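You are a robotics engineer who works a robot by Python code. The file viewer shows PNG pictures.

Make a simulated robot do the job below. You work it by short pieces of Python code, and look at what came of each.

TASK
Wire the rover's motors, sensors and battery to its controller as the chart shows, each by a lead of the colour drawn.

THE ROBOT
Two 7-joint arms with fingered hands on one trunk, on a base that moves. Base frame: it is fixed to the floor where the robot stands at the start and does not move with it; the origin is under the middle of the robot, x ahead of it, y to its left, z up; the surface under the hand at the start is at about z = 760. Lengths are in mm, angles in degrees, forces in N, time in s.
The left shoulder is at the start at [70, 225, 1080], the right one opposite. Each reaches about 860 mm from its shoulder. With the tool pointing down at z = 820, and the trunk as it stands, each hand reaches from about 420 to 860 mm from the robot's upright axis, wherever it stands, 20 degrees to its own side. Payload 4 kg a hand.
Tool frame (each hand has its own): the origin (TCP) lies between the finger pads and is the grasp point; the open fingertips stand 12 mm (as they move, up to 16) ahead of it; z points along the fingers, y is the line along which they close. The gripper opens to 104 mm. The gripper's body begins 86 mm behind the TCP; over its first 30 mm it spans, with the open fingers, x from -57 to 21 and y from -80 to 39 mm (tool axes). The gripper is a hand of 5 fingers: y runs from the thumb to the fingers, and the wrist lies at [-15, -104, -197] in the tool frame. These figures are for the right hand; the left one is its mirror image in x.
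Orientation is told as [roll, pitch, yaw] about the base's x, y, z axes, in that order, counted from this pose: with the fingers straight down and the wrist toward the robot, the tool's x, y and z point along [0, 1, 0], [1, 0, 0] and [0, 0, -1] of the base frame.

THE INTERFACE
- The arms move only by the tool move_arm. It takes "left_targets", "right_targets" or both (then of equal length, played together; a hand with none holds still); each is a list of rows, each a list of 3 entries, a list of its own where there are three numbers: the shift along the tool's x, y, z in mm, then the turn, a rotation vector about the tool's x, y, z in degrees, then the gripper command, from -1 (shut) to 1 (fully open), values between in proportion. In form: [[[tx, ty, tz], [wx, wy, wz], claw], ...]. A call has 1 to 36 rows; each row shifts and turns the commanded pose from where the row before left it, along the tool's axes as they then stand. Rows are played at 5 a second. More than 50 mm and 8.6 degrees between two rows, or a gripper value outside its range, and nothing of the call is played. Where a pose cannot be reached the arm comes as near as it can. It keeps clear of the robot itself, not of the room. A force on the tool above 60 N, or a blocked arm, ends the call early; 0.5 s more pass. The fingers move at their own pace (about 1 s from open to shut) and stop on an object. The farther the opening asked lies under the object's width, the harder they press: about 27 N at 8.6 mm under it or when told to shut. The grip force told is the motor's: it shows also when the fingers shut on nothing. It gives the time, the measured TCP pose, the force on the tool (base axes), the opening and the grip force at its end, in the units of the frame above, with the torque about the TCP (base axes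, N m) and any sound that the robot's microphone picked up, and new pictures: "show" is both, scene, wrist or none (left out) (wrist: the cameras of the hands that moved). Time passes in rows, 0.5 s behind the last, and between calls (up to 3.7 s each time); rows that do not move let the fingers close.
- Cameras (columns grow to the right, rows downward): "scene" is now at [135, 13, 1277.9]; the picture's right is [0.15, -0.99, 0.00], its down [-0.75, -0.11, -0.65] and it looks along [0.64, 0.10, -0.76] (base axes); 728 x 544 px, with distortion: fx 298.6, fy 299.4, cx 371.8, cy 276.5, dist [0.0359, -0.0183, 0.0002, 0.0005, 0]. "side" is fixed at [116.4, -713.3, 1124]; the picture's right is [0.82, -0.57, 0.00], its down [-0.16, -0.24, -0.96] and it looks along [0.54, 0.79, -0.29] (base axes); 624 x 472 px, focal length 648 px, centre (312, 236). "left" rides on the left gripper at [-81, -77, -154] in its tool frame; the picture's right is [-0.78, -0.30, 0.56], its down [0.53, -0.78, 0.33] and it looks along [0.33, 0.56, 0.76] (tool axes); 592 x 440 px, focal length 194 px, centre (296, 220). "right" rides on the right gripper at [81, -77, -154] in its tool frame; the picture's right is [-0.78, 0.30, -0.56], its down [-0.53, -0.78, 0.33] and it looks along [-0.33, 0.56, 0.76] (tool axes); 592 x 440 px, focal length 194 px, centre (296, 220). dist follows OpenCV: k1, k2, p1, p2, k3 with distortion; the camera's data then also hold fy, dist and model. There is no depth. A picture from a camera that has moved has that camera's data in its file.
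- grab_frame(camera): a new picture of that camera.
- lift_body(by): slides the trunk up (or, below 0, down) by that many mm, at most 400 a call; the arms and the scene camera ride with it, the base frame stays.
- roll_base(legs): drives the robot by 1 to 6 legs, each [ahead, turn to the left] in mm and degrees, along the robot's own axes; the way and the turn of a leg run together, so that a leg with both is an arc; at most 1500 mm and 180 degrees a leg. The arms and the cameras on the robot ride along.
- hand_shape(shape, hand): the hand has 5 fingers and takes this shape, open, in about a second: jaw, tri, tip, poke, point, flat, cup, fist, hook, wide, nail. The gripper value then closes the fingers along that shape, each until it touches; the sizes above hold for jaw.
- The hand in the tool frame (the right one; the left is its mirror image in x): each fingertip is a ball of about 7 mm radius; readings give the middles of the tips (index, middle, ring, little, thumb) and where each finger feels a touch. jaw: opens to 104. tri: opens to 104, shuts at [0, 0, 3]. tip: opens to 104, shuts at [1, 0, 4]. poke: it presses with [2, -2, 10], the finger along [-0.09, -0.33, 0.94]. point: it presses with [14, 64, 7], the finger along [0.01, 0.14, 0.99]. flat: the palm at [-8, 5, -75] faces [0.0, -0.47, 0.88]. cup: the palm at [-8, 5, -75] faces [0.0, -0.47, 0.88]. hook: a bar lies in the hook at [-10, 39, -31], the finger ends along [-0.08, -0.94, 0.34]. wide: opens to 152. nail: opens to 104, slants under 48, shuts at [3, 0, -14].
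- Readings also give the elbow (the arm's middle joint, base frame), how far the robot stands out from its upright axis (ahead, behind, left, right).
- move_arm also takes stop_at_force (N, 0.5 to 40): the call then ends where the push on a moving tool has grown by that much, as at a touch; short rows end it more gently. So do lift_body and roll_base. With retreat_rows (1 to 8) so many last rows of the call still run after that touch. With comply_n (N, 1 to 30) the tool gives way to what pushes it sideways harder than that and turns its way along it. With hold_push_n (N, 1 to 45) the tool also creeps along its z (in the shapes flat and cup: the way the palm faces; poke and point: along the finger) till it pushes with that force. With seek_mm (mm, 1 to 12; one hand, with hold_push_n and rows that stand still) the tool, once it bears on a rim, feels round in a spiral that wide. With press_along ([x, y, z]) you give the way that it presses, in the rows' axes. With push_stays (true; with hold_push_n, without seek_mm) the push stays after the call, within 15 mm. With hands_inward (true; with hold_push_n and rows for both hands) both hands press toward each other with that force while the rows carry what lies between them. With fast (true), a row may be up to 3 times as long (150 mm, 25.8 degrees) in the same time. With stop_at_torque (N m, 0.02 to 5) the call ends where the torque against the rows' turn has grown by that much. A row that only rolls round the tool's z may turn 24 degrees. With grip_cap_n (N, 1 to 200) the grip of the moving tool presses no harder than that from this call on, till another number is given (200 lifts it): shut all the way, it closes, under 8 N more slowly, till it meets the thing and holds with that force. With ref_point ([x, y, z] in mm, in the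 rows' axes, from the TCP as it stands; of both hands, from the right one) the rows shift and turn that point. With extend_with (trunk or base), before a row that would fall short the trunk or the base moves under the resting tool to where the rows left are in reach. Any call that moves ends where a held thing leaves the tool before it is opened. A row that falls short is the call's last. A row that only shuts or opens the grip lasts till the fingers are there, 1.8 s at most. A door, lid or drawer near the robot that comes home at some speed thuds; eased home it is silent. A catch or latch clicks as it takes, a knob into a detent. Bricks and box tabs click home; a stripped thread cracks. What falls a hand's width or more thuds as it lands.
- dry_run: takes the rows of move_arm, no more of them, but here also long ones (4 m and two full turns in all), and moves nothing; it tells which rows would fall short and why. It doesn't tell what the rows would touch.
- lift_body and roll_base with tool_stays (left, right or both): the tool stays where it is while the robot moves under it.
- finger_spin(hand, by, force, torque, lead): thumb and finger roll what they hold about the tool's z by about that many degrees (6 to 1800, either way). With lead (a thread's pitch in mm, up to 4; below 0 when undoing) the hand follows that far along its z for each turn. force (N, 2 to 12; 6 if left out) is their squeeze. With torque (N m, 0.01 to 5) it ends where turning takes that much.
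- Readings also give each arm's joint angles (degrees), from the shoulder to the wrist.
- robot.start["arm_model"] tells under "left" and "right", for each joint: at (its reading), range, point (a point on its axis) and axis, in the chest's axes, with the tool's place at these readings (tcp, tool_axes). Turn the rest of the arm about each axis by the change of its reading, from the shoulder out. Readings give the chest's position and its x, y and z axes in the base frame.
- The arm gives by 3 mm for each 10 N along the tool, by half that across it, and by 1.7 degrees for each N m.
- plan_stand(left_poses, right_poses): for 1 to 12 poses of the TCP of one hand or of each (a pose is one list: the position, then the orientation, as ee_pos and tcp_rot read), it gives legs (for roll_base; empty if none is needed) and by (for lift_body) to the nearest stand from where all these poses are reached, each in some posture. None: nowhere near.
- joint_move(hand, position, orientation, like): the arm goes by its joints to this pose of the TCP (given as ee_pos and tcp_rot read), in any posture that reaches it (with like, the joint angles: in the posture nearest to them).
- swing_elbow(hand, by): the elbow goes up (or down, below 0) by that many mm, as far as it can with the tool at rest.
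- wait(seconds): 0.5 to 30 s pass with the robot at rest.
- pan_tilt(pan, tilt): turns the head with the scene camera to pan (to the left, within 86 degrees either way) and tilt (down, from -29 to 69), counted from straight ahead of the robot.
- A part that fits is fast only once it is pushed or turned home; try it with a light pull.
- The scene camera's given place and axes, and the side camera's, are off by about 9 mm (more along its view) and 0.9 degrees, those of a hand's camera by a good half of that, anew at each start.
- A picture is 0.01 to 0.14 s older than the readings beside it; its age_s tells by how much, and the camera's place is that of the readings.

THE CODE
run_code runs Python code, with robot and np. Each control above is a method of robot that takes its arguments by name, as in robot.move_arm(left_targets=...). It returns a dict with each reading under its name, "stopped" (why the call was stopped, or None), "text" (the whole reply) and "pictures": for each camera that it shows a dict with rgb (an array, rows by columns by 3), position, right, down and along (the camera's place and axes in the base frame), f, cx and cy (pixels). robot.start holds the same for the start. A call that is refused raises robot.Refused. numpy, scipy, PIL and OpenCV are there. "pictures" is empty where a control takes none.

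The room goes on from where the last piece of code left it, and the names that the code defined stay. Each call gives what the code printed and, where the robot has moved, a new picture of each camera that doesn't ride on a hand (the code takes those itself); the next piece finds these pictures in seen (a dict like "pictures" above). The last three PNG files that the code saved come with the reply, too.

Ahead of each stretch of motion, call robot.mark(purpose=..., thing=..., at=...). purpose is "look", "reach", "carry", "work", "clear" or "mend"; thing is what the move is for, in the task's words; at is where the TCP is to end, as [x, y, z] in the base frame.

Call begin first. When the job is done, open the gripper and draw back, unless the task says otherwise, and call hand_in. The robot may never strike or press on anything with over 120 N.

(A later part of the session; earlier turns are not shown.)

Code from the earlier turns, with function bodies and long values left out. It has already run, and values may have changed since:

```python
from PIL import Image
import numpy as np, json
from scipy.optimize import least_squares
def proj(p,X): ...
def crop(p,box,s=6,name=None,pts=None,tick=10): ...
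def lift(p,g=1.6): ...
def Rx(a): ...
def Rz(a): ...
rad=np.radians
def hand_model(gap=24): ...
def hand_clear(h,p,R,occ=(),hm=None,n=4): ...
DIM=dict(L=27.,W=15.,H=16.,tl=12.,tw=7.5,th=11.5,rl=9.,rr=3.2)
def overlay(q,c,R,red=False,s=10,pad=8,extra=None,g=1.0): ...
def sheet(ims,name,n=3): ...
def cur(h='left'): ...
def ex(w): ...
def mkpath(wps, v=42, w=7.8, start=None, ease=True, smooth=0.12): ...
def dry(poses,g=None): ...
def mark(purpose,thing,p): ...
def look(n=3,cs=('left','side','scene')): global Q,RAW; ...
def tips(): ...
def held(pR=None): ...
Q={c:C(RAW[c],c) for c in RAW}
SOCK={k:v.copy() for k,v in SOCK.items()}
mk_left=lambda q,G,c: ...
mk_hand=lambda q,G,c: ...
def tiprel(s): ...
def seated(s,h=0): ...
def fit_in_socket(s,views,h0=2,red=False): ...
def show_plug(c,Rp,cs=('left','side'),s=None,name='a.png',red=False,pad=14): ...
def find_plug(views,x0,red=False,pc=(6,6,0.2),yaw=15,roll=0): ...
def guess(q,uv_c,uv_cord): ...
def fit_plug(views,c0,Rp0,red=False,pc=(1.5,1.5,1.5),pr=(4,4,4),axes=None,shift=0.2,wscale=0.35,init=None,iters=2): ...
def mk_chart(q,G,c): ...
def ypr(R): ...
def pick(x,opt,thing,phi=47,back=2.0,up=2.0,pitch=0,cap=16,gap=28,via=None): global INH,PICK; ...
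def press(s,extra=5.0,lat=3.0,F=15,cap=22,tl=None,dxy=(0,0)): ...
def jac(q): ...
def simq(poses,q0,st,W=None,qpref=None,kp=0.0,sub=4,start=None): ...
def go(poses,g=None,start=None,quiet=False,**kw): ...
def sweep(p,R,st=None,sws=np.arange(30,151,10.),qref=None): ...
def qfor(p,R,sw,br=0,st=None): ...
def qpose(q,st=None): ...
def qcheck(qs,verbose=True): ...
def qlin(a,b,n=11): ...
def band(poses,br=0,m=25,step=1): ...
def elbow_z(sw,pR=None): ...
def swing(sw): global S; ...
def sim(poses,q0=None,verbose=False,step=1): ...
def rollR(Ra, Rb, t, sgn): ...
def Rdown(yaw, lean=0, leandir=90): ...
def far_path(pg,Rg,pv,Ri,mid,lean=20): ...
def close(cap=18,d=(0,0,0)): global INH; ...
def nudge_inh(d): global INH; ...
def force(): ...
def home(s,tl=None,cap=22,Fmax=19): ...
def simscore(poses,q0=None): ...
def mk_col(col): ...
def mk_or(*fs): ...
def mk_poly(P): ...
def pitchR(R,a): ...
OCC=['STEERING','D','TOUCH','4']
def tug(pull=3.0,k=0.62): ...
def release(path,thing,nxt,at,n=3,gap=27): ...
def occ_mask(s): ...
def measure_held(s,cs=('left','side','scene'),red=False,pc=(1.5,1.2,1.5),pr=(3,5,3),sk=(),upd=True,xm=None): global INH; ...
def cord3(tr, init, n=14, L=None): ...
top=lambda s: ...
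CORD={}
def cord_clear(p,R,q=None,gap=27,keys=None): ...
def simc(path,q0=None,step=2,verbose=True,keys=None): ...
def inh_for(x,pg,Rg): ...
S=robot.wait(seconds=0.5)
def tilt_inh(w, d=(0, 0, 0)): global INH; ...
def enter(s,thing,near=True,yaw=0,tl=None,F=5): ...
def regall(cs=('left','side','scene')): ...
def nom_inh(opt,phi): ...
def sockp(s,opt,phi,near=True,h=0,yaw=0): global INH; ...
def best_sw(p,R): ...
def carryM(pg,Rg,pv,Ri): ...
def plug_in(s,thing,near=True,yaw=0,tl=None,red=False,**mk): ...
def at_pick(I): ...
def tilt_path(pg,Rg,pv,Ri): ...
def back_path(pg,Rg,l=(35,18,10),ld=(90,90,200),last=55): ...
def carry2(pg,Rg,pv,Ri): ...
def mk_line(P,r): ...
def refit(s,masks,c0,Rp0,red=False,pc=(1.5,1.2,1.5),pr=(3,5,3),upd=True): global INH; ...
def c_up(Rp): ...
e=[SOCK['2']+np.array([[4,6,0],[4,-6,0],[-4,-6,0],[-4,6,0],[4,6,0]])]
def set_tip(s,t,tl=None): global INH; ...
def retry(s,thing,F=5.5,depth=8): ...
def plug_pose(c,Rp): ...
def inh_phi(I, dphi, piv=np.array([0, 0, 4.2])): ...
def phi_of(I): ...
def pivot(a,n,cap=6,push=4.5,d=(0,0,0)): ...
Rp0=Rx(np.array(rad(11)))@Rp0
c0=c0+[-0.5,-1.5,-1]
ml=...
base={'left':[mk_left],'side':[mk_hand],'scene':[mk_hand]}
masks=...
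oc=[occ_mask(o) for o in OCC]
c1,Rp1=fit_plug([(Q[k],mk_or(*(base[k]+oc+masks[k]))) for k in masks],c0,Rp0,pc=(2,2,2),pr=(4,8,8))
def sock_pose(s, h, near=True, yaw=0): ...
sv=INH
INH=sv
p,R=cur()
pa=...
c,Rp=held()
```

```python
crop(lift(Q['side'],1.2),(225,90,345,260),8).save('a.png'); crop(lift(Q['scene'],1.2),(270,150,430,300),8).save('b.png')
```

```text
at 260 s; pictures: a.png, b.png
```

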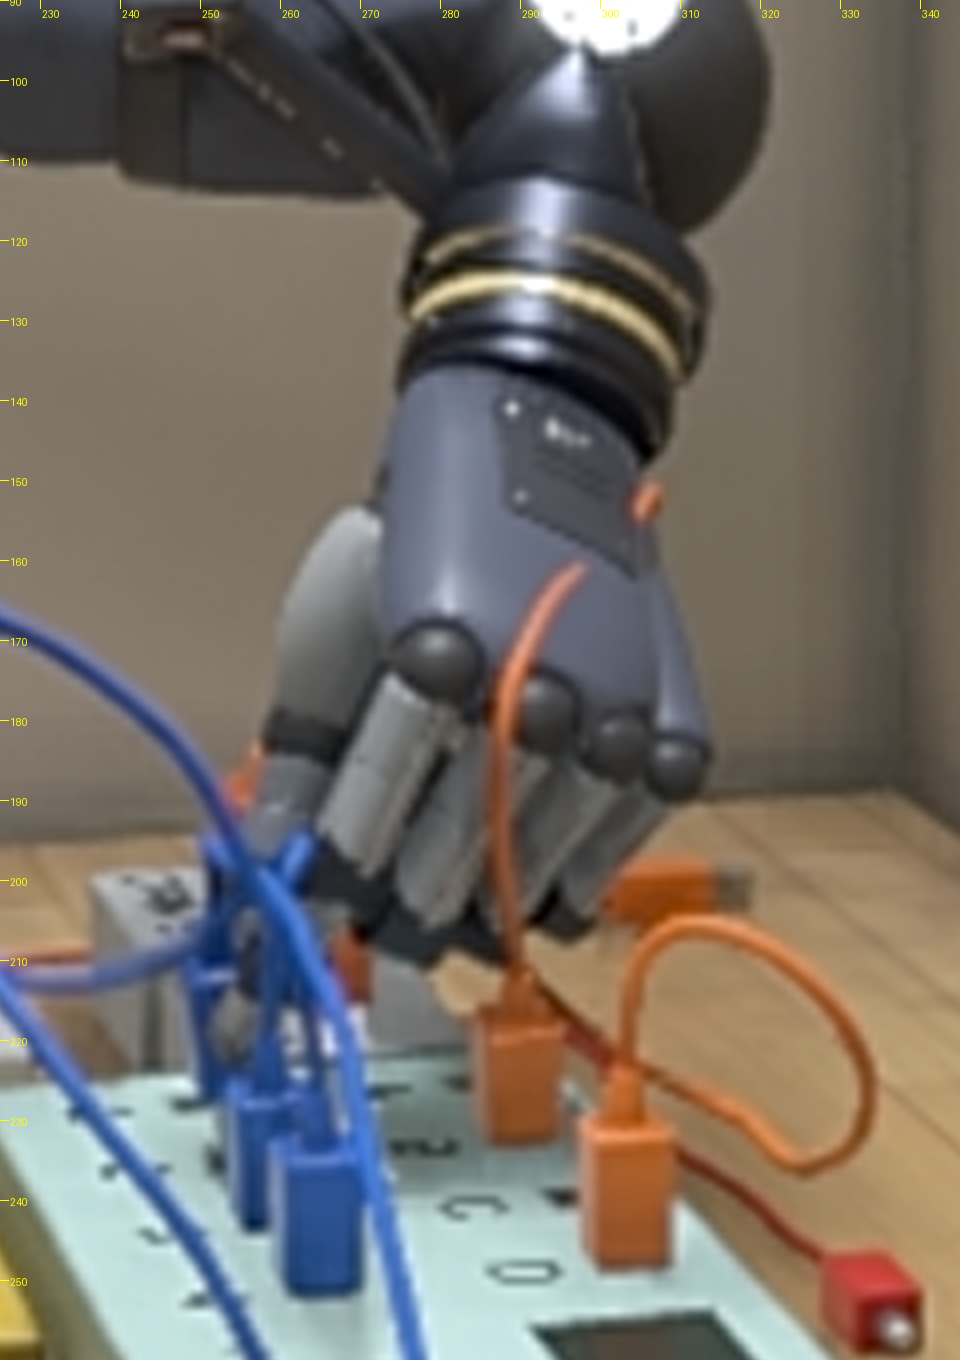

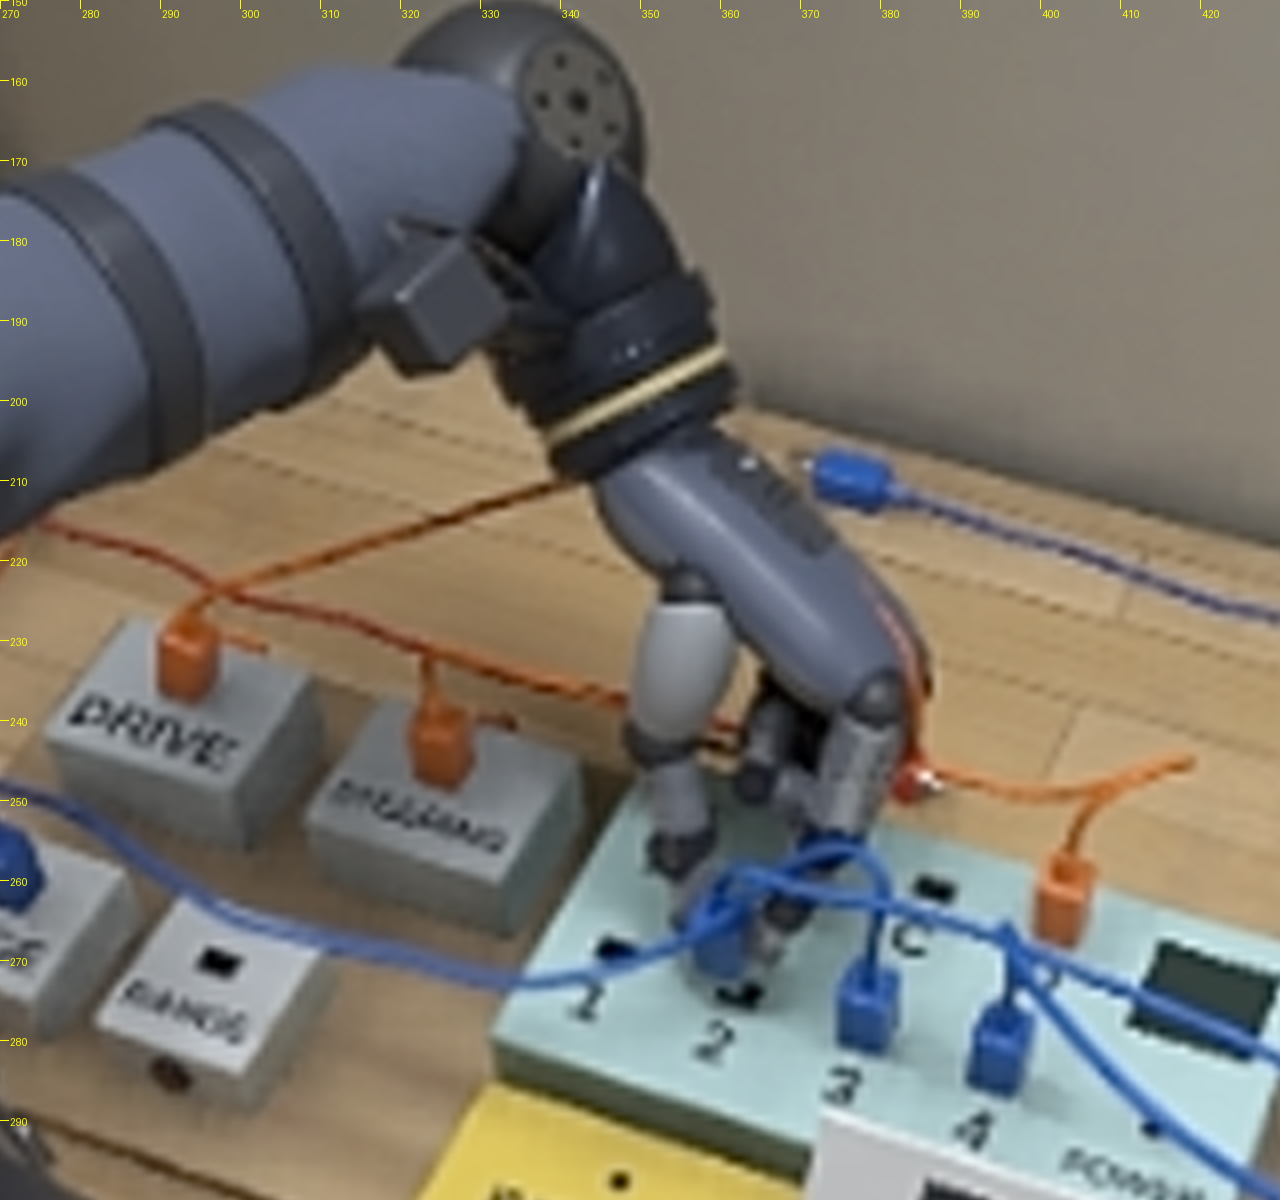

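```python
last=pa[-1]
pe,Re=sock_pose('2',17,True,-4); tipw=SOCK['2']+[0,0,5.5]; E=Rx(np.array(rad(-7))); pe=tipw+E@(pe-tipw); Re=E@Re
pb=mkpath([sock_pose('2',20,True,y) for y in (-70,-45,-22)]+[(pe,Re)],start=last,v=20,w=7.5)
sim(pb); print(hand_clear('left',pe,Re,OCC,hand_model(12),2))
mark('mend','turn back to free the orange cord from the hand',pe)
go(pb,start=last)
look(n=6); regall()
c,Rp=held(); print(tiprel('2'))
sheet([overlay(Q[k],c,Rp,pad=12 if k=='left' else 8,extra=e,g=1.3) for k in ('left','side','scene')],'a.png')
Image.fromarray(RAW['left']['rgb'].astype(np.uint8)).resize((1184,880),Image.LANCZOS).save('c.png')
crop(lift(Q['side'],1.2),(190,100,350,270),7).save('b.png')
```

```text
n=13 room 155@0 body 114 joint 21(j1)@12 hand (6.0, 'tips', 'plug3')@0 max dq 10 end sw 59 [-45.  43.  31. 113.  73. -38.  25.]
[(26.3, 'tips', 'ctl'), (27.0, 'tips', 'plugB')]
t 263.0 stop: None | p [533.01 362.96 846.  ] F [-0.47 -1.11  1.5 ] Tq [ 0.01 -0.02  0.01] gap 1.8 gf 20.0 
  q [-47.4, 45.7, 30.5, 111.9, 74.0, -35.9, 25.0] sw 63 arm clear 173 chest z 1237.2 tips [-0.7, 7.7, 6.1] [4.0, -11.9, 3.0]
   left_touch : [[0.2, 5.2, 4.9], None, None, None, [3.0, -12.0, 2.8]]
   left joints allow a turn about the tool's z of : [180.0, -150.0]
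  err [-0.3   2.39 -2.26] [ 0.59  0.47 -0.05]
[-0.56  2.71  3.2 ]
at 265 s; pictures: scene, side, a.png, c.png, b.png
```

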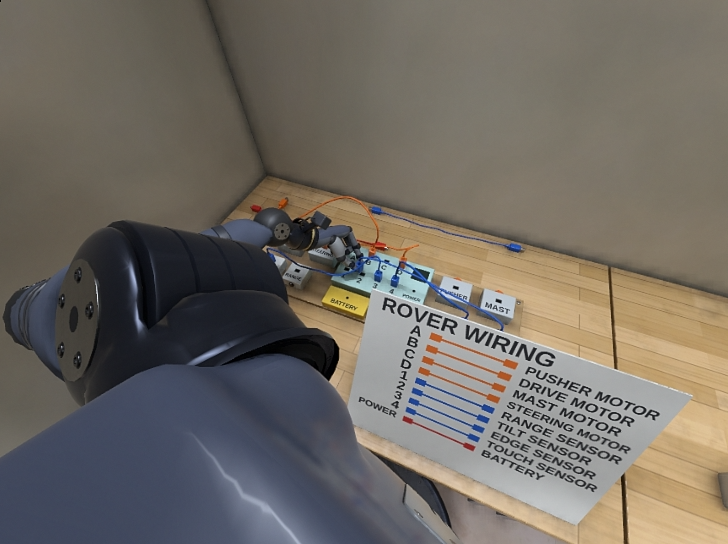

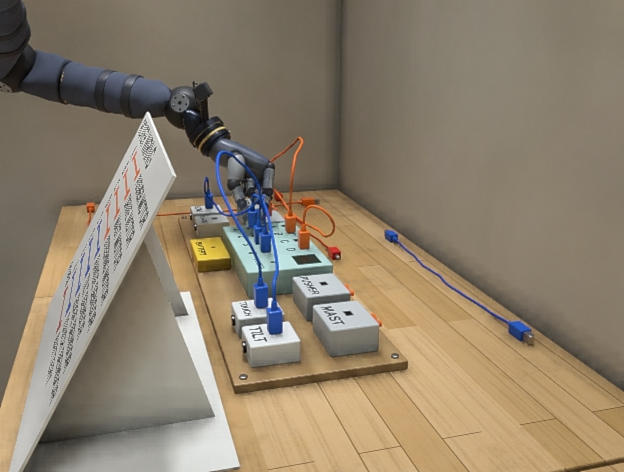

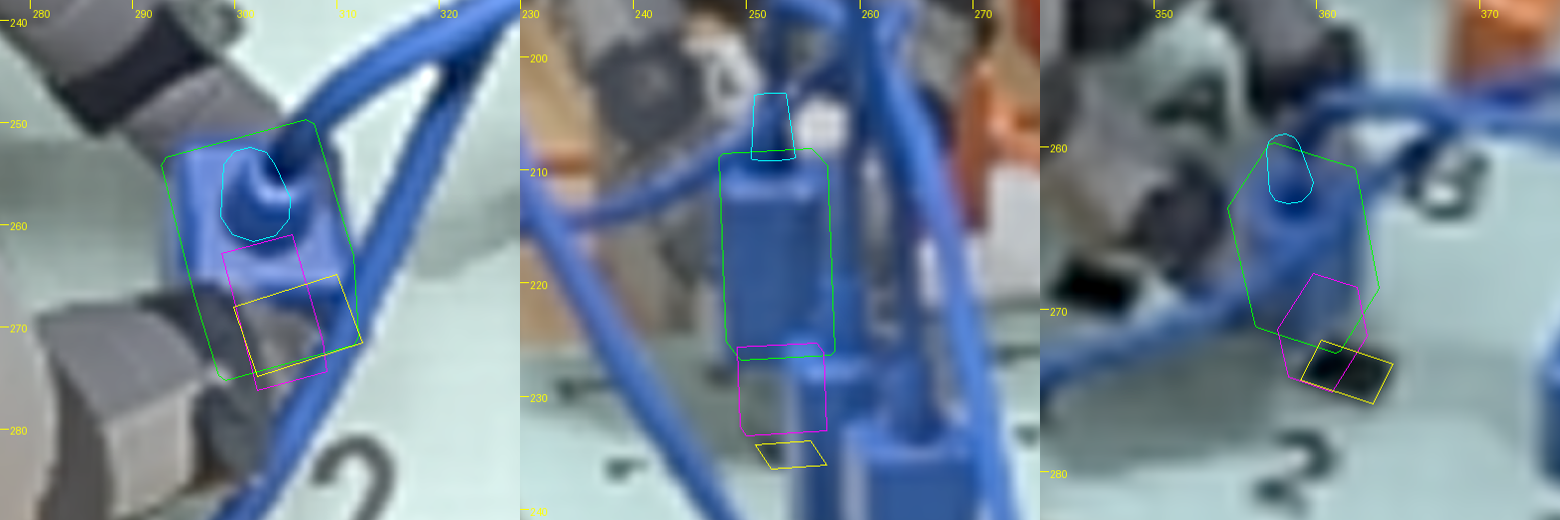

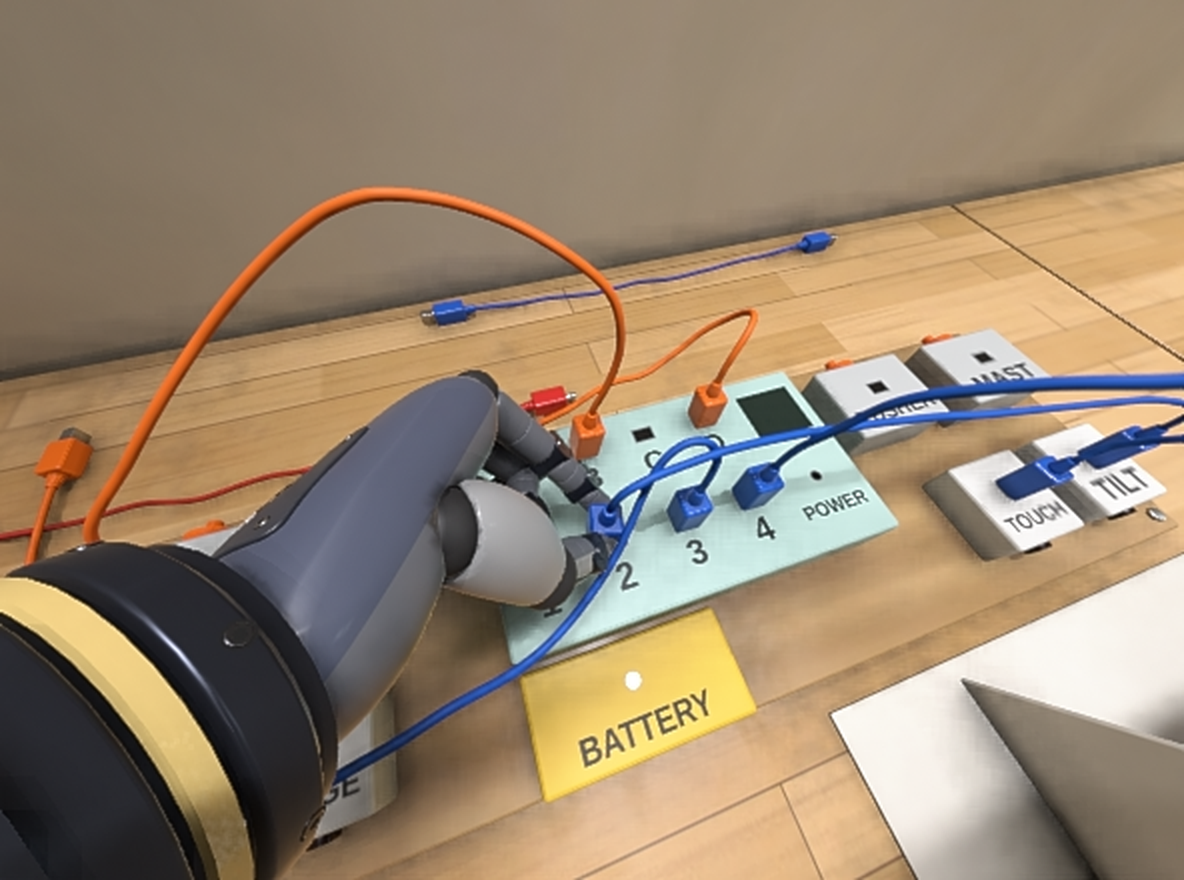

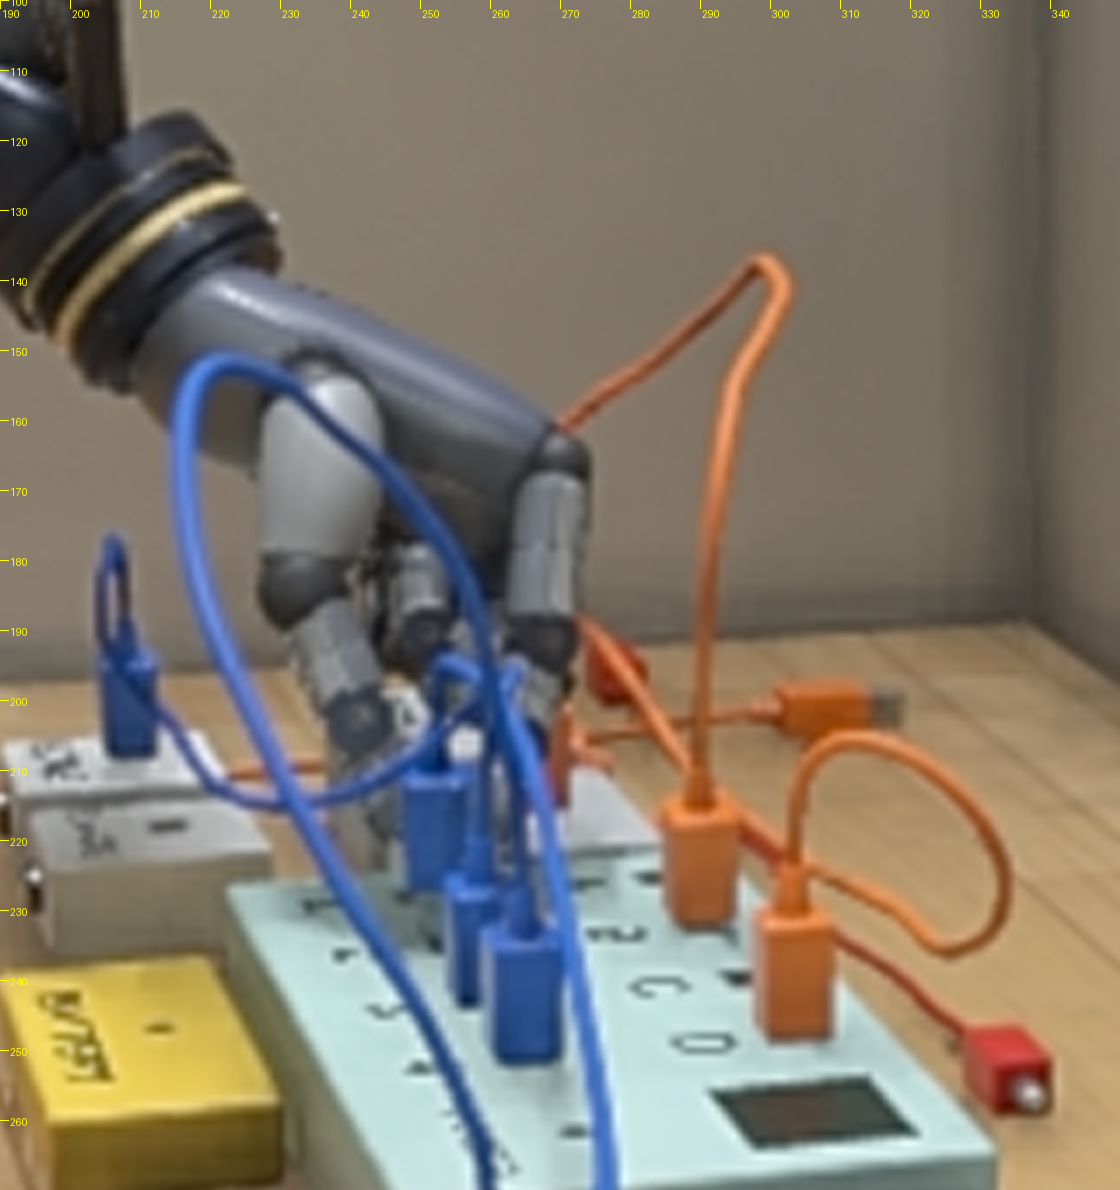

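```python
def fit_held(masks,c0=None,Rp0=None,red=False,pc=(2,2,2),pr=(6,6,6),s=None,upd=True):
    global INH
    if c0 is None: c0,Rp0=held()
    base={'left':[mk_left],'side':[mk_hand,mk_chart],'scene':[mk_hand]}; oc=[occ_mask(o) for o in OCC]
    c1,Rp1=fit_plug([(Q[k],mk_or(*(base[k]+oc+masks[k]))) for k in masks],c0,Rp0,red,pc=pc,pr=pr); p,R=cur()
    print('axis',Rp1[:,0],'wide axis',Rp1[:,2],'in hand',R.T@(c1-p),'phi',round(phi_of((0,R.T@Rp1)),1),'' if s is None else ('tip',c1+Rp1[:,0]*25.4-SOCK[s]))
    print('  touches in plug axes',[((p+R@np.array(t)-c1)@Rp1).round(1) for t in S.get('left_touch',[]) if t is not None])
    if upd: INH=(R.T@(c1-p),R.T@Rp1)
    ex_=[] if s is None else [SOCK[s]+np.array([[4,6,0],[4,-6,0],[-4,-6,0],[-4,6,0],[4,6,0]])]
    sheet([overlay(Q[k],c1,Rp1,red,pad=8 if k=='left' else 6,extra=ex_,g=1.3) for k in masks],'a.png')
c0,Rp0=held(); Rp0=Rz(np.array(rad(-7)))@Rx(np.array(rad(6)))@Rp0
fit_held({'left':[mk_line([(324,240),(318,252),(312,266),(305,280),(299,290)],3.8),mk_line([(307,250),(314,243),(325,237)],4)],
 'side':[mk_poly([(256.5,190),(275,190),(275,240),(256.5,240)]),mk_line([(230,215),(240,212.5),(248,207),(256,201)],2.3),mk_poly([(245,195),(260,195),(260,207),(245,207)])],
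 'scene':[mk_line([(342,275),(350,272),(356,268.5),(362,263.5),(367,260)],1.9),mk_line([(360,257),(372,257.5)],1.8)]},c0,Rp0,s='2')
```

```text
axis [-0.01  0.16 -0.99] wide axis [ 0.97 -0.24 -0.05] in hand [ 1.73 -4.16  7.14] phi 44.6 ('tip', array([ 0.53, 12.78,  2.4 ]))
  touches in plug axes [array([-2.1,  2.5,  9.2]), array([-2.6,  2.2, -8.4])]
at 265 s; pictures: a.png
```

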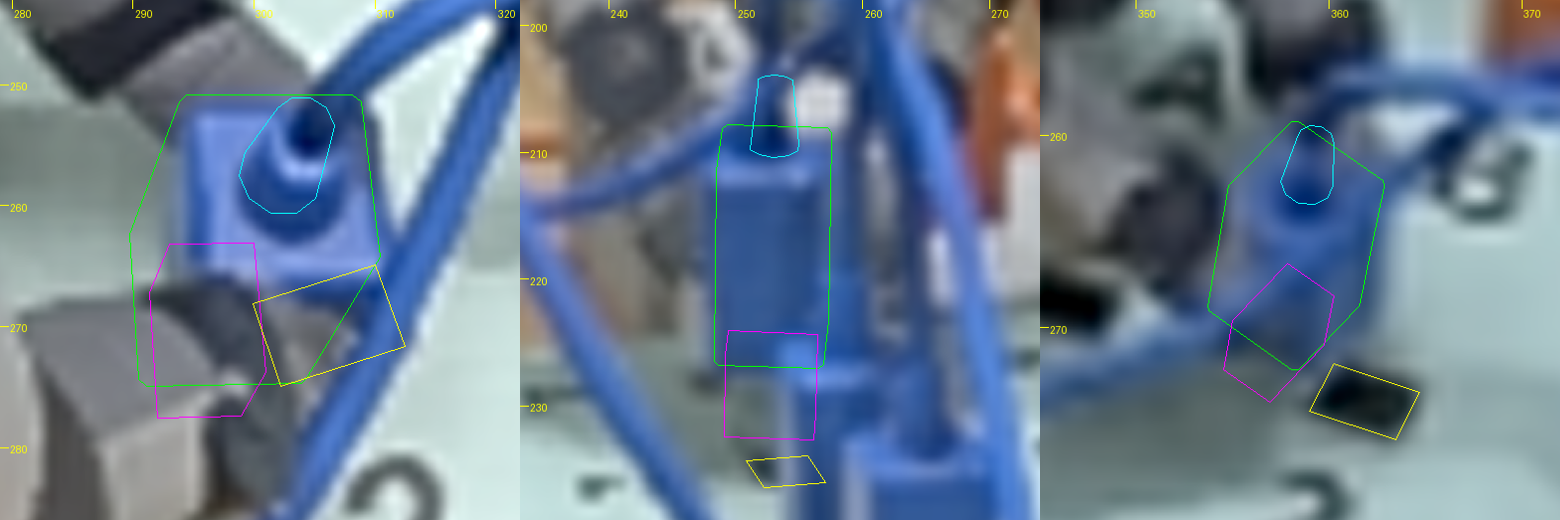

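```python
def corner_fit(obs,c0,Rp0,s=None,pc=2.5,pr=8,upd=True,red=False,cs=('left','side','scene')):
    # obs: (camera, kind, pixel, sigma); kinds: top / bot / tip corners (nearest one is taken), rb / rt relief base and top, tc tip centre
    global INH
    h=np.array([DIM['W'],DIM['H']])/2-0.3; sg=np.array([[1,1],[1,-1],[-1,-1],[-1,1]]); L=DIM['L']/2
    K={'top':np.c_[[-L]*4,sg*h],'bot':np.c_[[L]*4,sg*h],'tip':np.c_[[L+12]*4,sg*[3.5,5.5]],'rb':np.array([[-L,0,0]]),'rt':np.array([[-L-7.5,0,0]]),'tc':np.array([[L+12,0,0]])}
    c,Rp=np.array(c0,float),Rp0
    for it in range(2):
        pts=[K[k][np.argmin(np.linalg.norm(proj(Q[cam],K[k]@Rp.T+c)-np.array(uv),axis=1))] for cam,k,uv,sd in obs]
        cams=sorted(set(o[0] for o in obs))
        def f(x):
            cc=c0+x[:3]; RR=ex(rad(x[3:6]))@Rp0; sh=dict(zip(cams,x[6:].reshape(-1,2)))
            return np.concatenate([(proj(Q[cam],RR@P+cc)+sh[cam]-np.array(uv))/sd for (cam,k,uv,sd),P in zip(obs,pts)]+[x[:3]/pc,x[3:6]/pr,x[6:]/0.25])
        so=least_squares(f,np.zeros(6+2*len(cams))); x=so.x; c=c0+x[:3]; Rp=ex(rad(x[3:6]))@Rp0
    p,R=cur(); print('cost',round(so.cost,1),'axis',Rp[:,0],'wide',Rp[:,2],'in hand',R.T@(c-p),'phi',round(phi_of((0,R.T@Rp)),1),'' if s is None else ('tip',c+Rp[:,0]*25.4-SOCK[s]))
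    print('  touches in plug axes',[((p+R@np.array(t)-c)@Rp).round(1) for t in S.get('left_touch',[]) if t is not None])
    if upd: INH=(R.T@(c-p),R.T@Rp)
    ex_=[] if s is None else [SOCK[s]+np.array([[4,6,0],[4,-6,0],[-4,-6,0],[-4,6,0],[4,6,0]])]
    sheet([overlay(Q[k],c,Rp,red,pad=8 if k=='left' else 6,extra=ex_,g=1.3) for k in cs],'a.png'); return c,Rp
c0,Rp0=held(); Rp0=Rx(np.array(rad(-8)))@Rp0; c0=c0+[0,-2,-1]
corner_fit([('left','top',(294.6,252.2),0.5),('left','top',(296,266.6),0.5),('left','top',(310.6,266.2),0.5),('left','top',(308.3,251.6),1),('left','rb',(303.2,258.7),0.5),('left','rt',(304.2,254.5),0.8),('left','bot',(292.8,263.3),0.8),
 ('side','bot',(249.2,227.4),0.6),('side','top',(248.8,212),0.6),('side','tip',(249.3,235.3),0.8),('scene','rb',(358.3,263),0.6),('scene','bot',(362.5,269.8),0.7)],c0,Rp0,'2');
```

```text
cost 7.5 axis [-0.    0.07 -1.  ] wide [ 0.97 -0.23 -0.02] in hand [ 1.38 -4.76  9.39] phi 39.4 ('tip', array([-0.05,  8.87,  0.55]))
  touches in plug axes [array([-3.6,  4.1,  9.6]), array([-4.5,  3.8, -7.9])]
at 265 s; pictures: a.png
```

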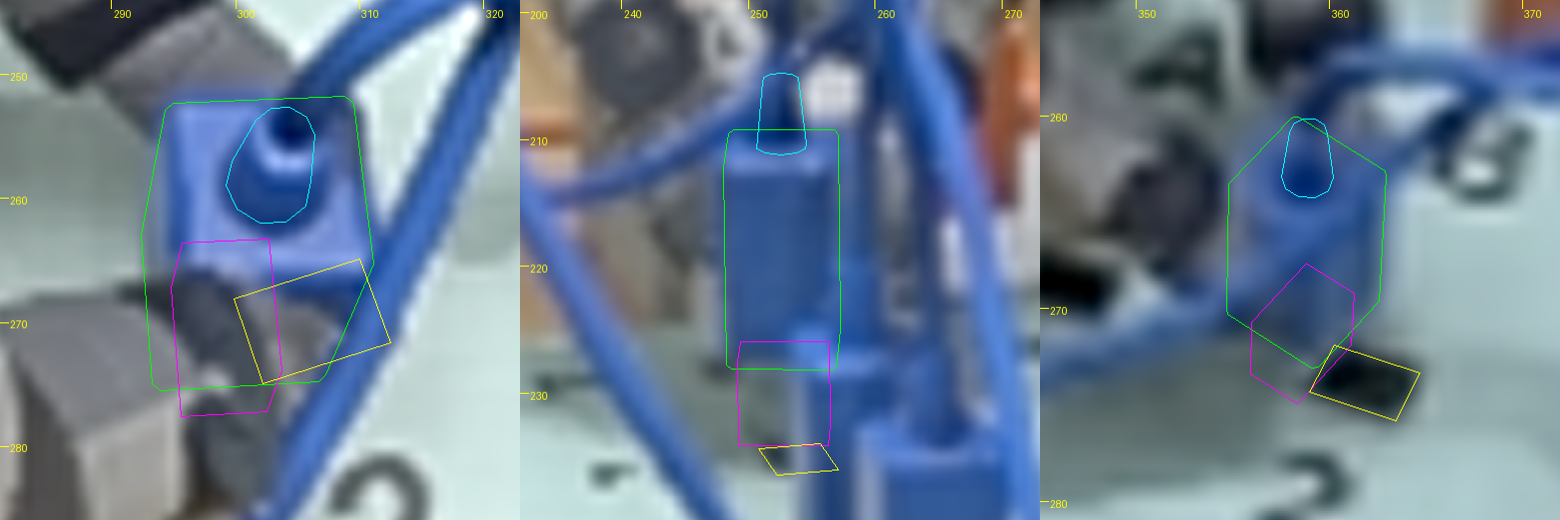

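```python
p,R=cur(); c,Rp=held(); aw=Rp[:,2]*[1,1,0]; aw/=np.linalg.norm(aw); lf=np.cross([0,0,1.],aw)
pl=np.array([1.6,-3.4,3.9]); pw=p+R@pl
E=ex(aw*rad(-12)); R1=E@R; pw1=pw+[-0.3,-6,1.5]; p1=pw1-R1@pl
print('tip then',(p1+R1@INH[0]+R1@INH[1][:,0]*25.4-SOCK['2']),(R1@INH[1])[:,0],hand_clear('left',p1,R1,OCC,hand_model(12),2))
mark('mend','rock the hand upright on the blue plug',p1)
go([(p+[0,0,2],R)]+mkpath([(p1+[0,0,1.5],R1),(p1,R1)],start=(p+[0,0,2],R),v=6,w=5,ease=False),quiet=True); print(cur()[0]-p1,force())
p,R=cur(); pw=p+R@pl; ps=[(p,R)]*3; n=7
for i in range(n):
    Ri=ex(aw*rad(24*(i+1)/n))@R; ps.append((pw+lf*1.5*(i+1)/n-Ri@pl,Ri))
Rm=ex(aw*rad(10))@R
go(ps,grip_cap_n=6,hold_push_n=4.5,press_along=[float(x) for x in Rm.T@np.array([0,0,-1.])])
p2,R2=cur(); E=R2.T@ex(aw*rad(-24))@R2; INH=(pl+E@(INH[0]-pl),E@INH[1]); print(phi_of(INH),tiprel('2'),held()[1][:,0])
look(n=6); regall(); c,Rp=held()
sheet([overlay(Q[k],c,Rp,pad=10 if k=='left' else 7,extra=e,g=1.3) for k in ('left','side','scene')]+[crop(lift(Q['left'],1.3),(280,238,324,282),11.8).resize((520,520)),crop(lift(Q['side'],1.3),(236,203,272,239),14.4).resize((520,520)),crop(lift(Q['scene'],1.3),(348,256,374,282),20).resize((520,520))],'a.png')
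```

```text
tip then [-1.78 -3.06  3.11] [-0.05 -0.14 -0.99] [(24.1, 'palm', 'plugSTEERING'), (24.6, 'curled', 'ctl')]
[-0.22 -1.29 -1.46] [ 0.19 -0.57 -0.8 ]
t 268.8 stop: None | p [533.37 354.01 845.4 ] F [ 0.07 -2.09  4.5 ] Tq [-0.05 -0.02 -0.01] gap 0.7 gf 6.0 
  q [-44.5, 44.6, 27.8, 118.7, 49.9, -42.2, 38.8] sw 59 arm clear 148 chest z 1238.6 tips [-0.5, 6.5, 4.7] [1.5, -15.0, 4.2]
   left_touch : [[-0.7, 2.4, 4.6], None, None, None, [2.5, -12.9, 4.4]]
   left joints allow a turn about the tool's z of : [20.0, -130.0]
  err [ 0.73 -2.29 -0.92] [-0.3   0.28 -0.2 ]
15.894079078106605 [-0.81 -5.47  0.79] [-0.05 -0.15 -0.99]
at 269 s; pictures: scene, side, a.png
```

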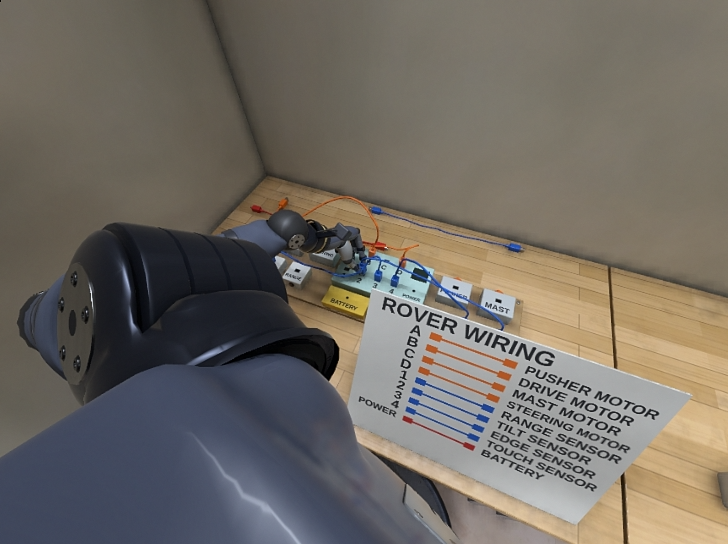

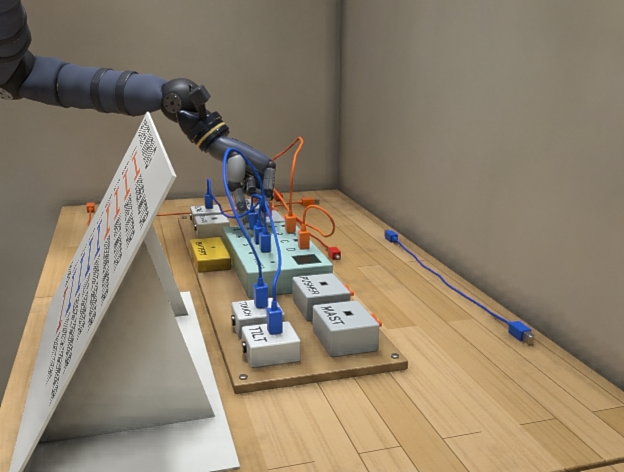

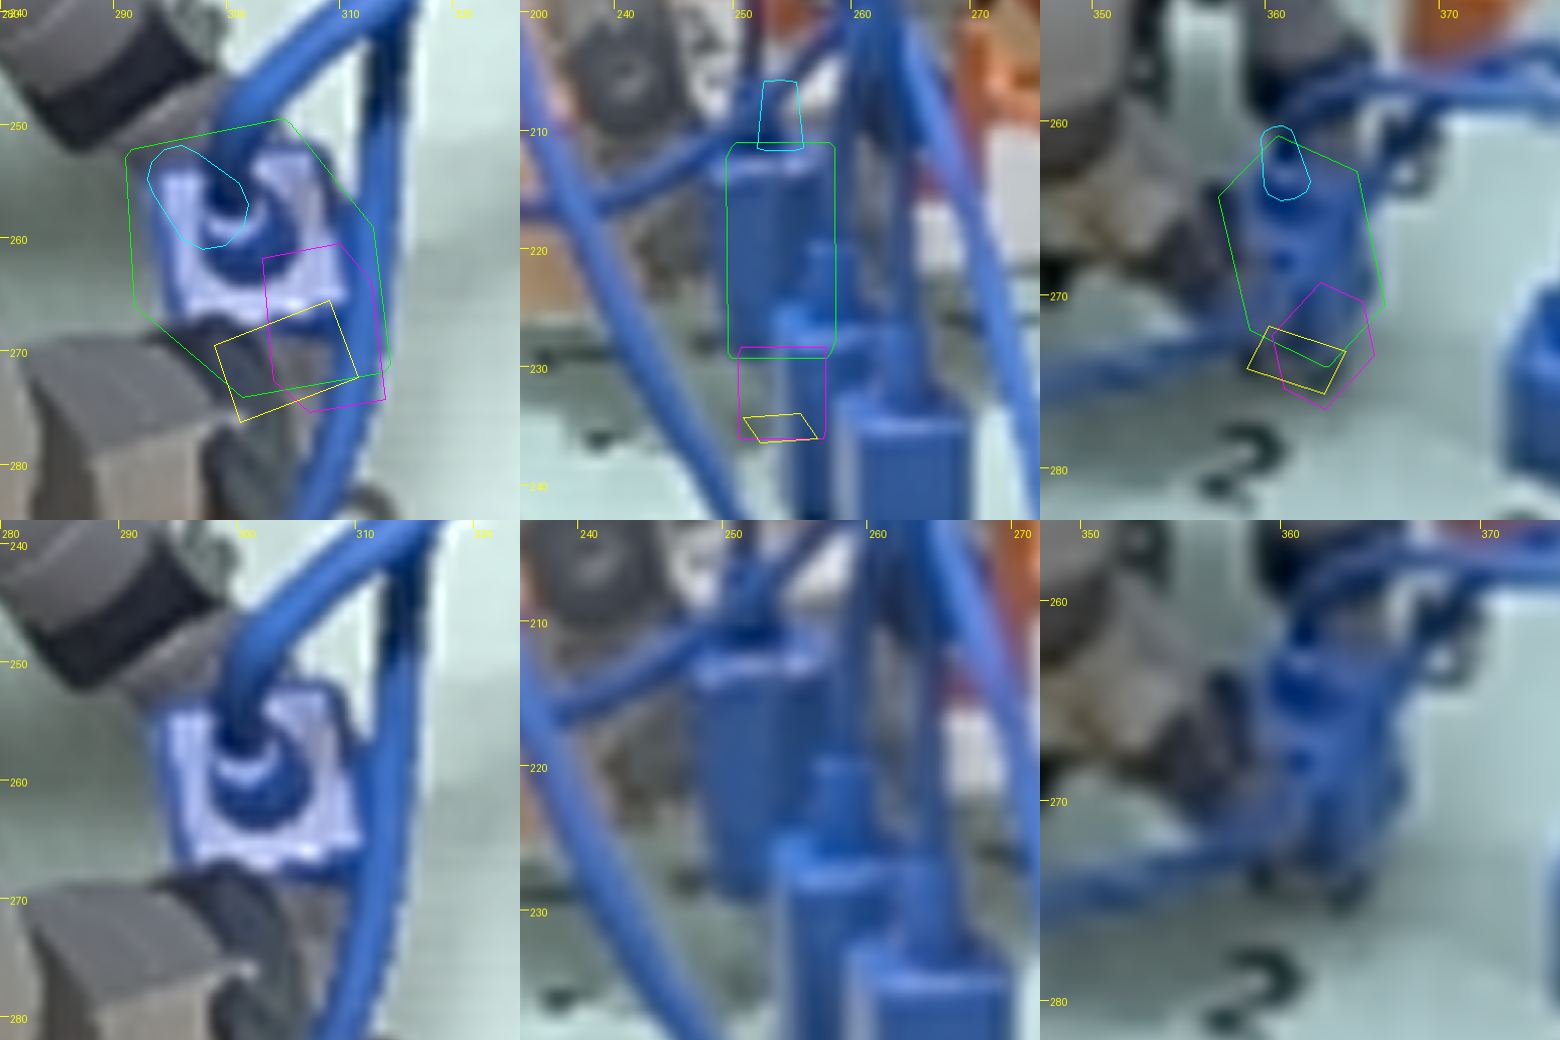

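```python
c0,Rp0=held(); Rp0=ex(aw*rad(9))@Rp0; c0=c0+[-1.3,-0.3,0]
corner_fit([('left','top',(293.2,254),0.5),('left','top',(295.8,268.3),0.5),('left','top',(310.8,266),0.6),('left','top',(308,251.8),0.6),('left','rb',(302,259.8),0.5),('left','rt',(300.7,256.3),0.8),('left','bot',(311.5,258),1.5),
 ('side','bot',(249.6,229.3),0.6),('side','top',(248.2,213.8),0.6),('scene','rb',(361,263.8),0.6),('scene','bot',(366,269.8),0.6),('scene','bot',(363,273.3),0.6)],c0,Rp0,'2')
CORD['B']=cord3([(Q['side'],[(290,204),(291,185),(293,165),(296,153),(301,146),(302.5,140),(299,137),(292,144),(282,153),(270,161)]),
 (Q['scene'],[(371,243),(372,233),(371,222),(368,211),(360,202),(349,197),(337,197),(322,203),(308,213),(297,222)])],
 [top('B'),(590,350,910),(615,390,960),(625,450,960),(595,540,895),top('DRIVE')]); print(CORD['B'][::6].round().astype(int).tolist())
crop(Q['scene'],(280,180,430,290),8).save('b.png')
for h in (12,6,1): print(h,hand_clear('left',*sock_pose('2',h,True,-90),OCC,hand_model(12),3))
```

```text
cost 5.8 axis [ 0.08  0.01 -1.  ] wide [ 0.98 -0.19  0.08] in hand [-1.1  -6.66  7.93] phi 25.2 ('tip', array([ 1.01, -1.32,  1.45]))
  touches in plug axes [array([-1.9,  3.3,  8.9]), array([-2.3,  3.7, -6.8])]
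cord length 370 cost 2.3
[[588, 352, 849], [588, 350, 876], [590, 349, 902], [594, 353, 929], [607, 367, 946], [620, 389, 953], [623, 415, 957], [622, 441, 951], [621, 464, 939], [614, 486, 925], [603, 506, 910], [590, 524, 895], [583, 542, 877], [579, 561, 859]]
12 [(7.2, 'tips', 'plug3'), (9.6, 'fingers', 'plug3'), (12.2, 'curled', 'plugB')]
6 [(6.0, 'tips', 'plug3'), (6.1, 'fingers', 'plug3'), (6.3, 'curled', 'plugB')]
1 [(1.4, 'curled', 'plugB'), (4.8, 'fingers', 'plug3'), (5.3, 'tips', 'plug3')]
at 269 s; pictures: a.png, b.png
```

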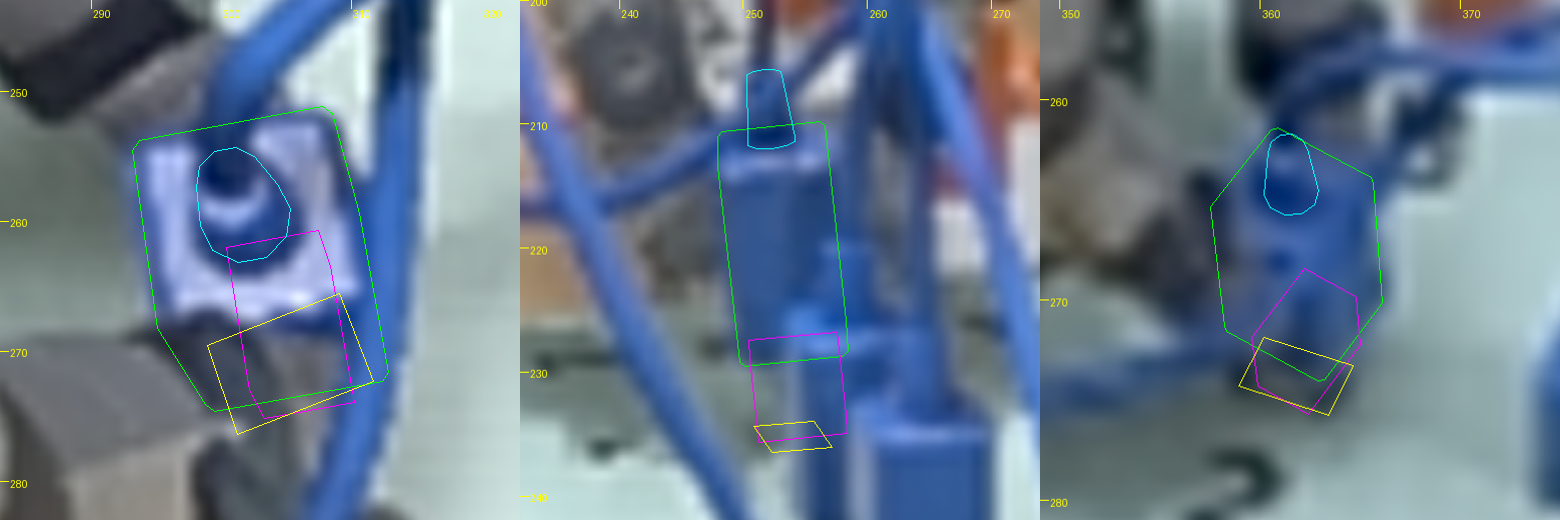

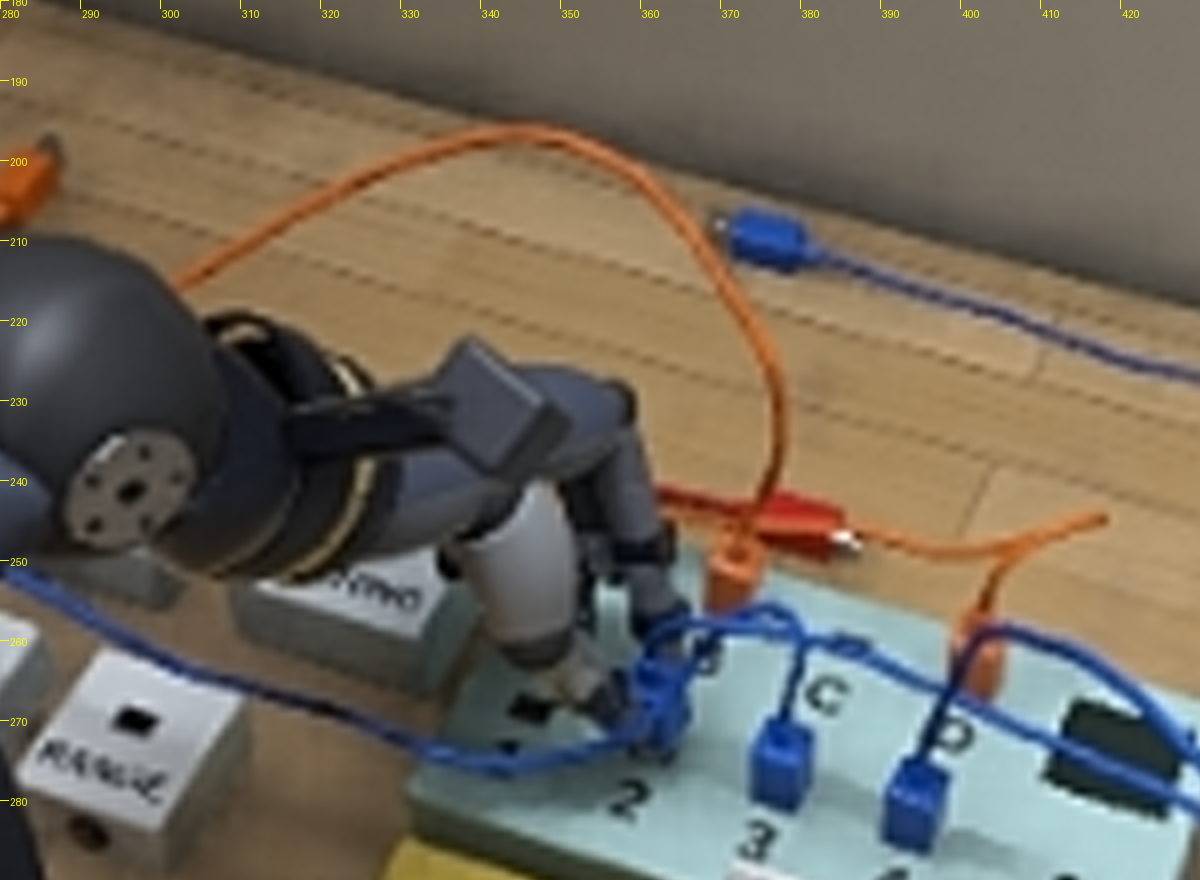

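```python
CORD['B']=cord3([(Q['side'],[(290,204),(291,185),(293,165),(296,153),(301,146),(302.5,140),(299,137),(292,144),(282,153),(270,161)]),
 (Q['scene'],[(373,245),(376,238),(377,230),(375,222),(369,212),(361,202),(352,197.5),(344,196.8),(334,198.5),(322,203.5),(312,209.5),(303,215.5)])],
 [top('B'),(590,340,910),(615,390,960),(625,450,960),(595,540,895),top('DRIVE')]); print(CORD['B'][::6].round().astype(int).tolist())
p,R=cur(); ori=lambda y: sock_pose('2',0,True,y)[1]; pv,Ri=sock_pose('2',20,True,-90)
pa=mkpath([(p+[4,-1,30],R),((543,325,918),ori(-18)),((548,285,928),ori(-45)),((552,280,922),ori(-90)),((556,305,900),Ri)],v=30,w=7.5)
qs=simc(pa,step=1); print([round(np.linalg.norm(a+[0,0,20]-top('TILT'))) for a,b in pa])
pb=mkpath([((557,335,875),Ri),((552,pv[1],860),Ri),(pv,Ri)],start=pa[-1],v=12)
simc(pb,qs[-1],step=2);
```

```text
cord length 383 cost 2.4
[[588, 352, 849], [586, 340, 874], [586, 335, 901], [591, 340, 928], [601, 358, 944], [616, 380, 952], [622, 406, 958], [621, 433, 953], [620, 458, 941], [615, 481, 927], [605, 503, 913], [593, 523, 898], [585, 543, 881], [580, 562, 861]]
n=15 room 147@14 body 118 joint 20(j1)@1 hand (24.9, 'tips', 'plugB')@0 max dq 11 end sw 64 [ 14.  65. -16.  86. 105. -83. -42.]
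cords (0, 'B', 'curled') @ 4
  0 [536. 354. 862.] sw 59 [-45.  46.  30. 120.  51. -44.  40.] (24.9, 'tips', 'plugB') (7, '3', 'tips')
  1 [539. 349. 890.] sw 61 [-46.  50.  34. 122.  56. -48.  40.] (39.8, 'tips', 'plugB') (16, '3', 'tips')
  2 [542. 329. 915.] sw 62 [-44.  55.  34. 122.  63. -52.  40.] (61.3, 'tips', 'plug3') (7, 'B', 'curled')
  3 [544. 315. 921.] sw 65 [-42.  60.  33. 121.  70. -52.  35.] (65.7, 'tips', 'plug3') (4, 'B', 'curled')
  4 [546. 302. 925.] sw 68 [-40.  64.  30. 118.  76. -51.  27.] (69.1, 'tips', 'plug3') (0, 'B', 'curled')
  5 [547. 291. 927.] sw 71 [-36.  68.  26. 115.  83. -50.  19.] (71.3, 'tips', 'plugD') (9, 'B', 'curled')
  6 [548. 285. 928.] sw 73 [-32.  72.  21. 112.  91. -50.  10.] (71.6, 'tips', 'plugD') (16, 'B', 'curled')
  7 [549. 284. 928.] sw 76 [-27.  75.  15. 109.  99. -51.  -1.] (71.7, 'tips', 'plugD') (19, 'B', 'curled')
  8 [549. 282. 928.] sw 77 [-18.  77.   5. 105. 104. -54. -10.] (71.7, 'tips', 'plugD') (24, 'B', 'curled')
  9 [550. 281. 927.] sw 74 [ -6.  75.  -3. 102. 106. -60. -17.] (71.6, 'tips', 'plugD') (28, '4', 'tips')
  10 [550. 281. 926.] sw 70 [  2.  72.  -9.  98. 106. -68. -23.] (70.9, 'tips', 'plug4') (26, '4', 'tips')
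  11 [551. 280. 925.] sw 66 [  9.  68. -13.  95. 105. -75. -29.] (69.1, 'tips', 'plug4') (24, '4', 'tips')
  12 [552. 280. 923.] sw 63 [ 15.  65. -16.  91. 104. -82. -35.] (66.9, 'tips', 'plug4') (22, '4', 'tips')
  13 [554. 292. 911.] sw 63 [ 15.  65. -17.  88. 104. -83. -39.] (56.4, 'tips', 'plug4') (19, '3', 'tips')
  14 [556. 305. 900.] sw 64 [ 14.  65. -16.  86. 105. -83. -42.] (49.3, 'tips', 'plug3') (11, '3', 'tips')
  14 [556. 305. 900.] sw 64 [ 14.  65. -16.  86. 105. -83. -42.] (49.3, 'tips', 'plug3') (11, '3', 'tips')
[342, 342, 331, 320, 309, 300, 295, 294, 293, 292, 291, 290, 289, 297, 306]
n=8 room 146@3 body 142 joint 32(j6)@0 hand (4.8, 'tips', 'plug3')@7 max dq 3 end sw 71 [  1.  67. -13.  85. 108. -77. -51.]
cords (-18, 'B', 'palm') @ 6
  0 [556. 311. 897.] sw 64 [ 13.  65. -16.  86. 105. -83. -43.] (46.9, 'tips', 'plug3') (10, '3', 'tips')
  2 [557. 328. 882.] sw 65 [ 11.  66. -15.  83. 106. -82. -47.] (34.0, 'tips', 'plug3') (-2, 'B', 'curled')
  4 [555. 343. 865.] sw 67 [  8.  66. -15.  81. 106. -82. -51.] (23.5, 'tips', 'plug3') (-9, 'B', 'flange')
  6 [539. 345. 853.] sw 70 [  3.  67. -13.  83. 107. -78. -52.] (6.8, 'tips', 'plug3') (-18, 'B', 'palm')
  7 [533. 345. 852.] sw 71 [  1.  67. -13.  85. 108. -77. -51.] (4.8, 'tips', 'plug3') (-18, 'B', 'palm')
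at 269 s; pictures: none, as the robot has not moved
```

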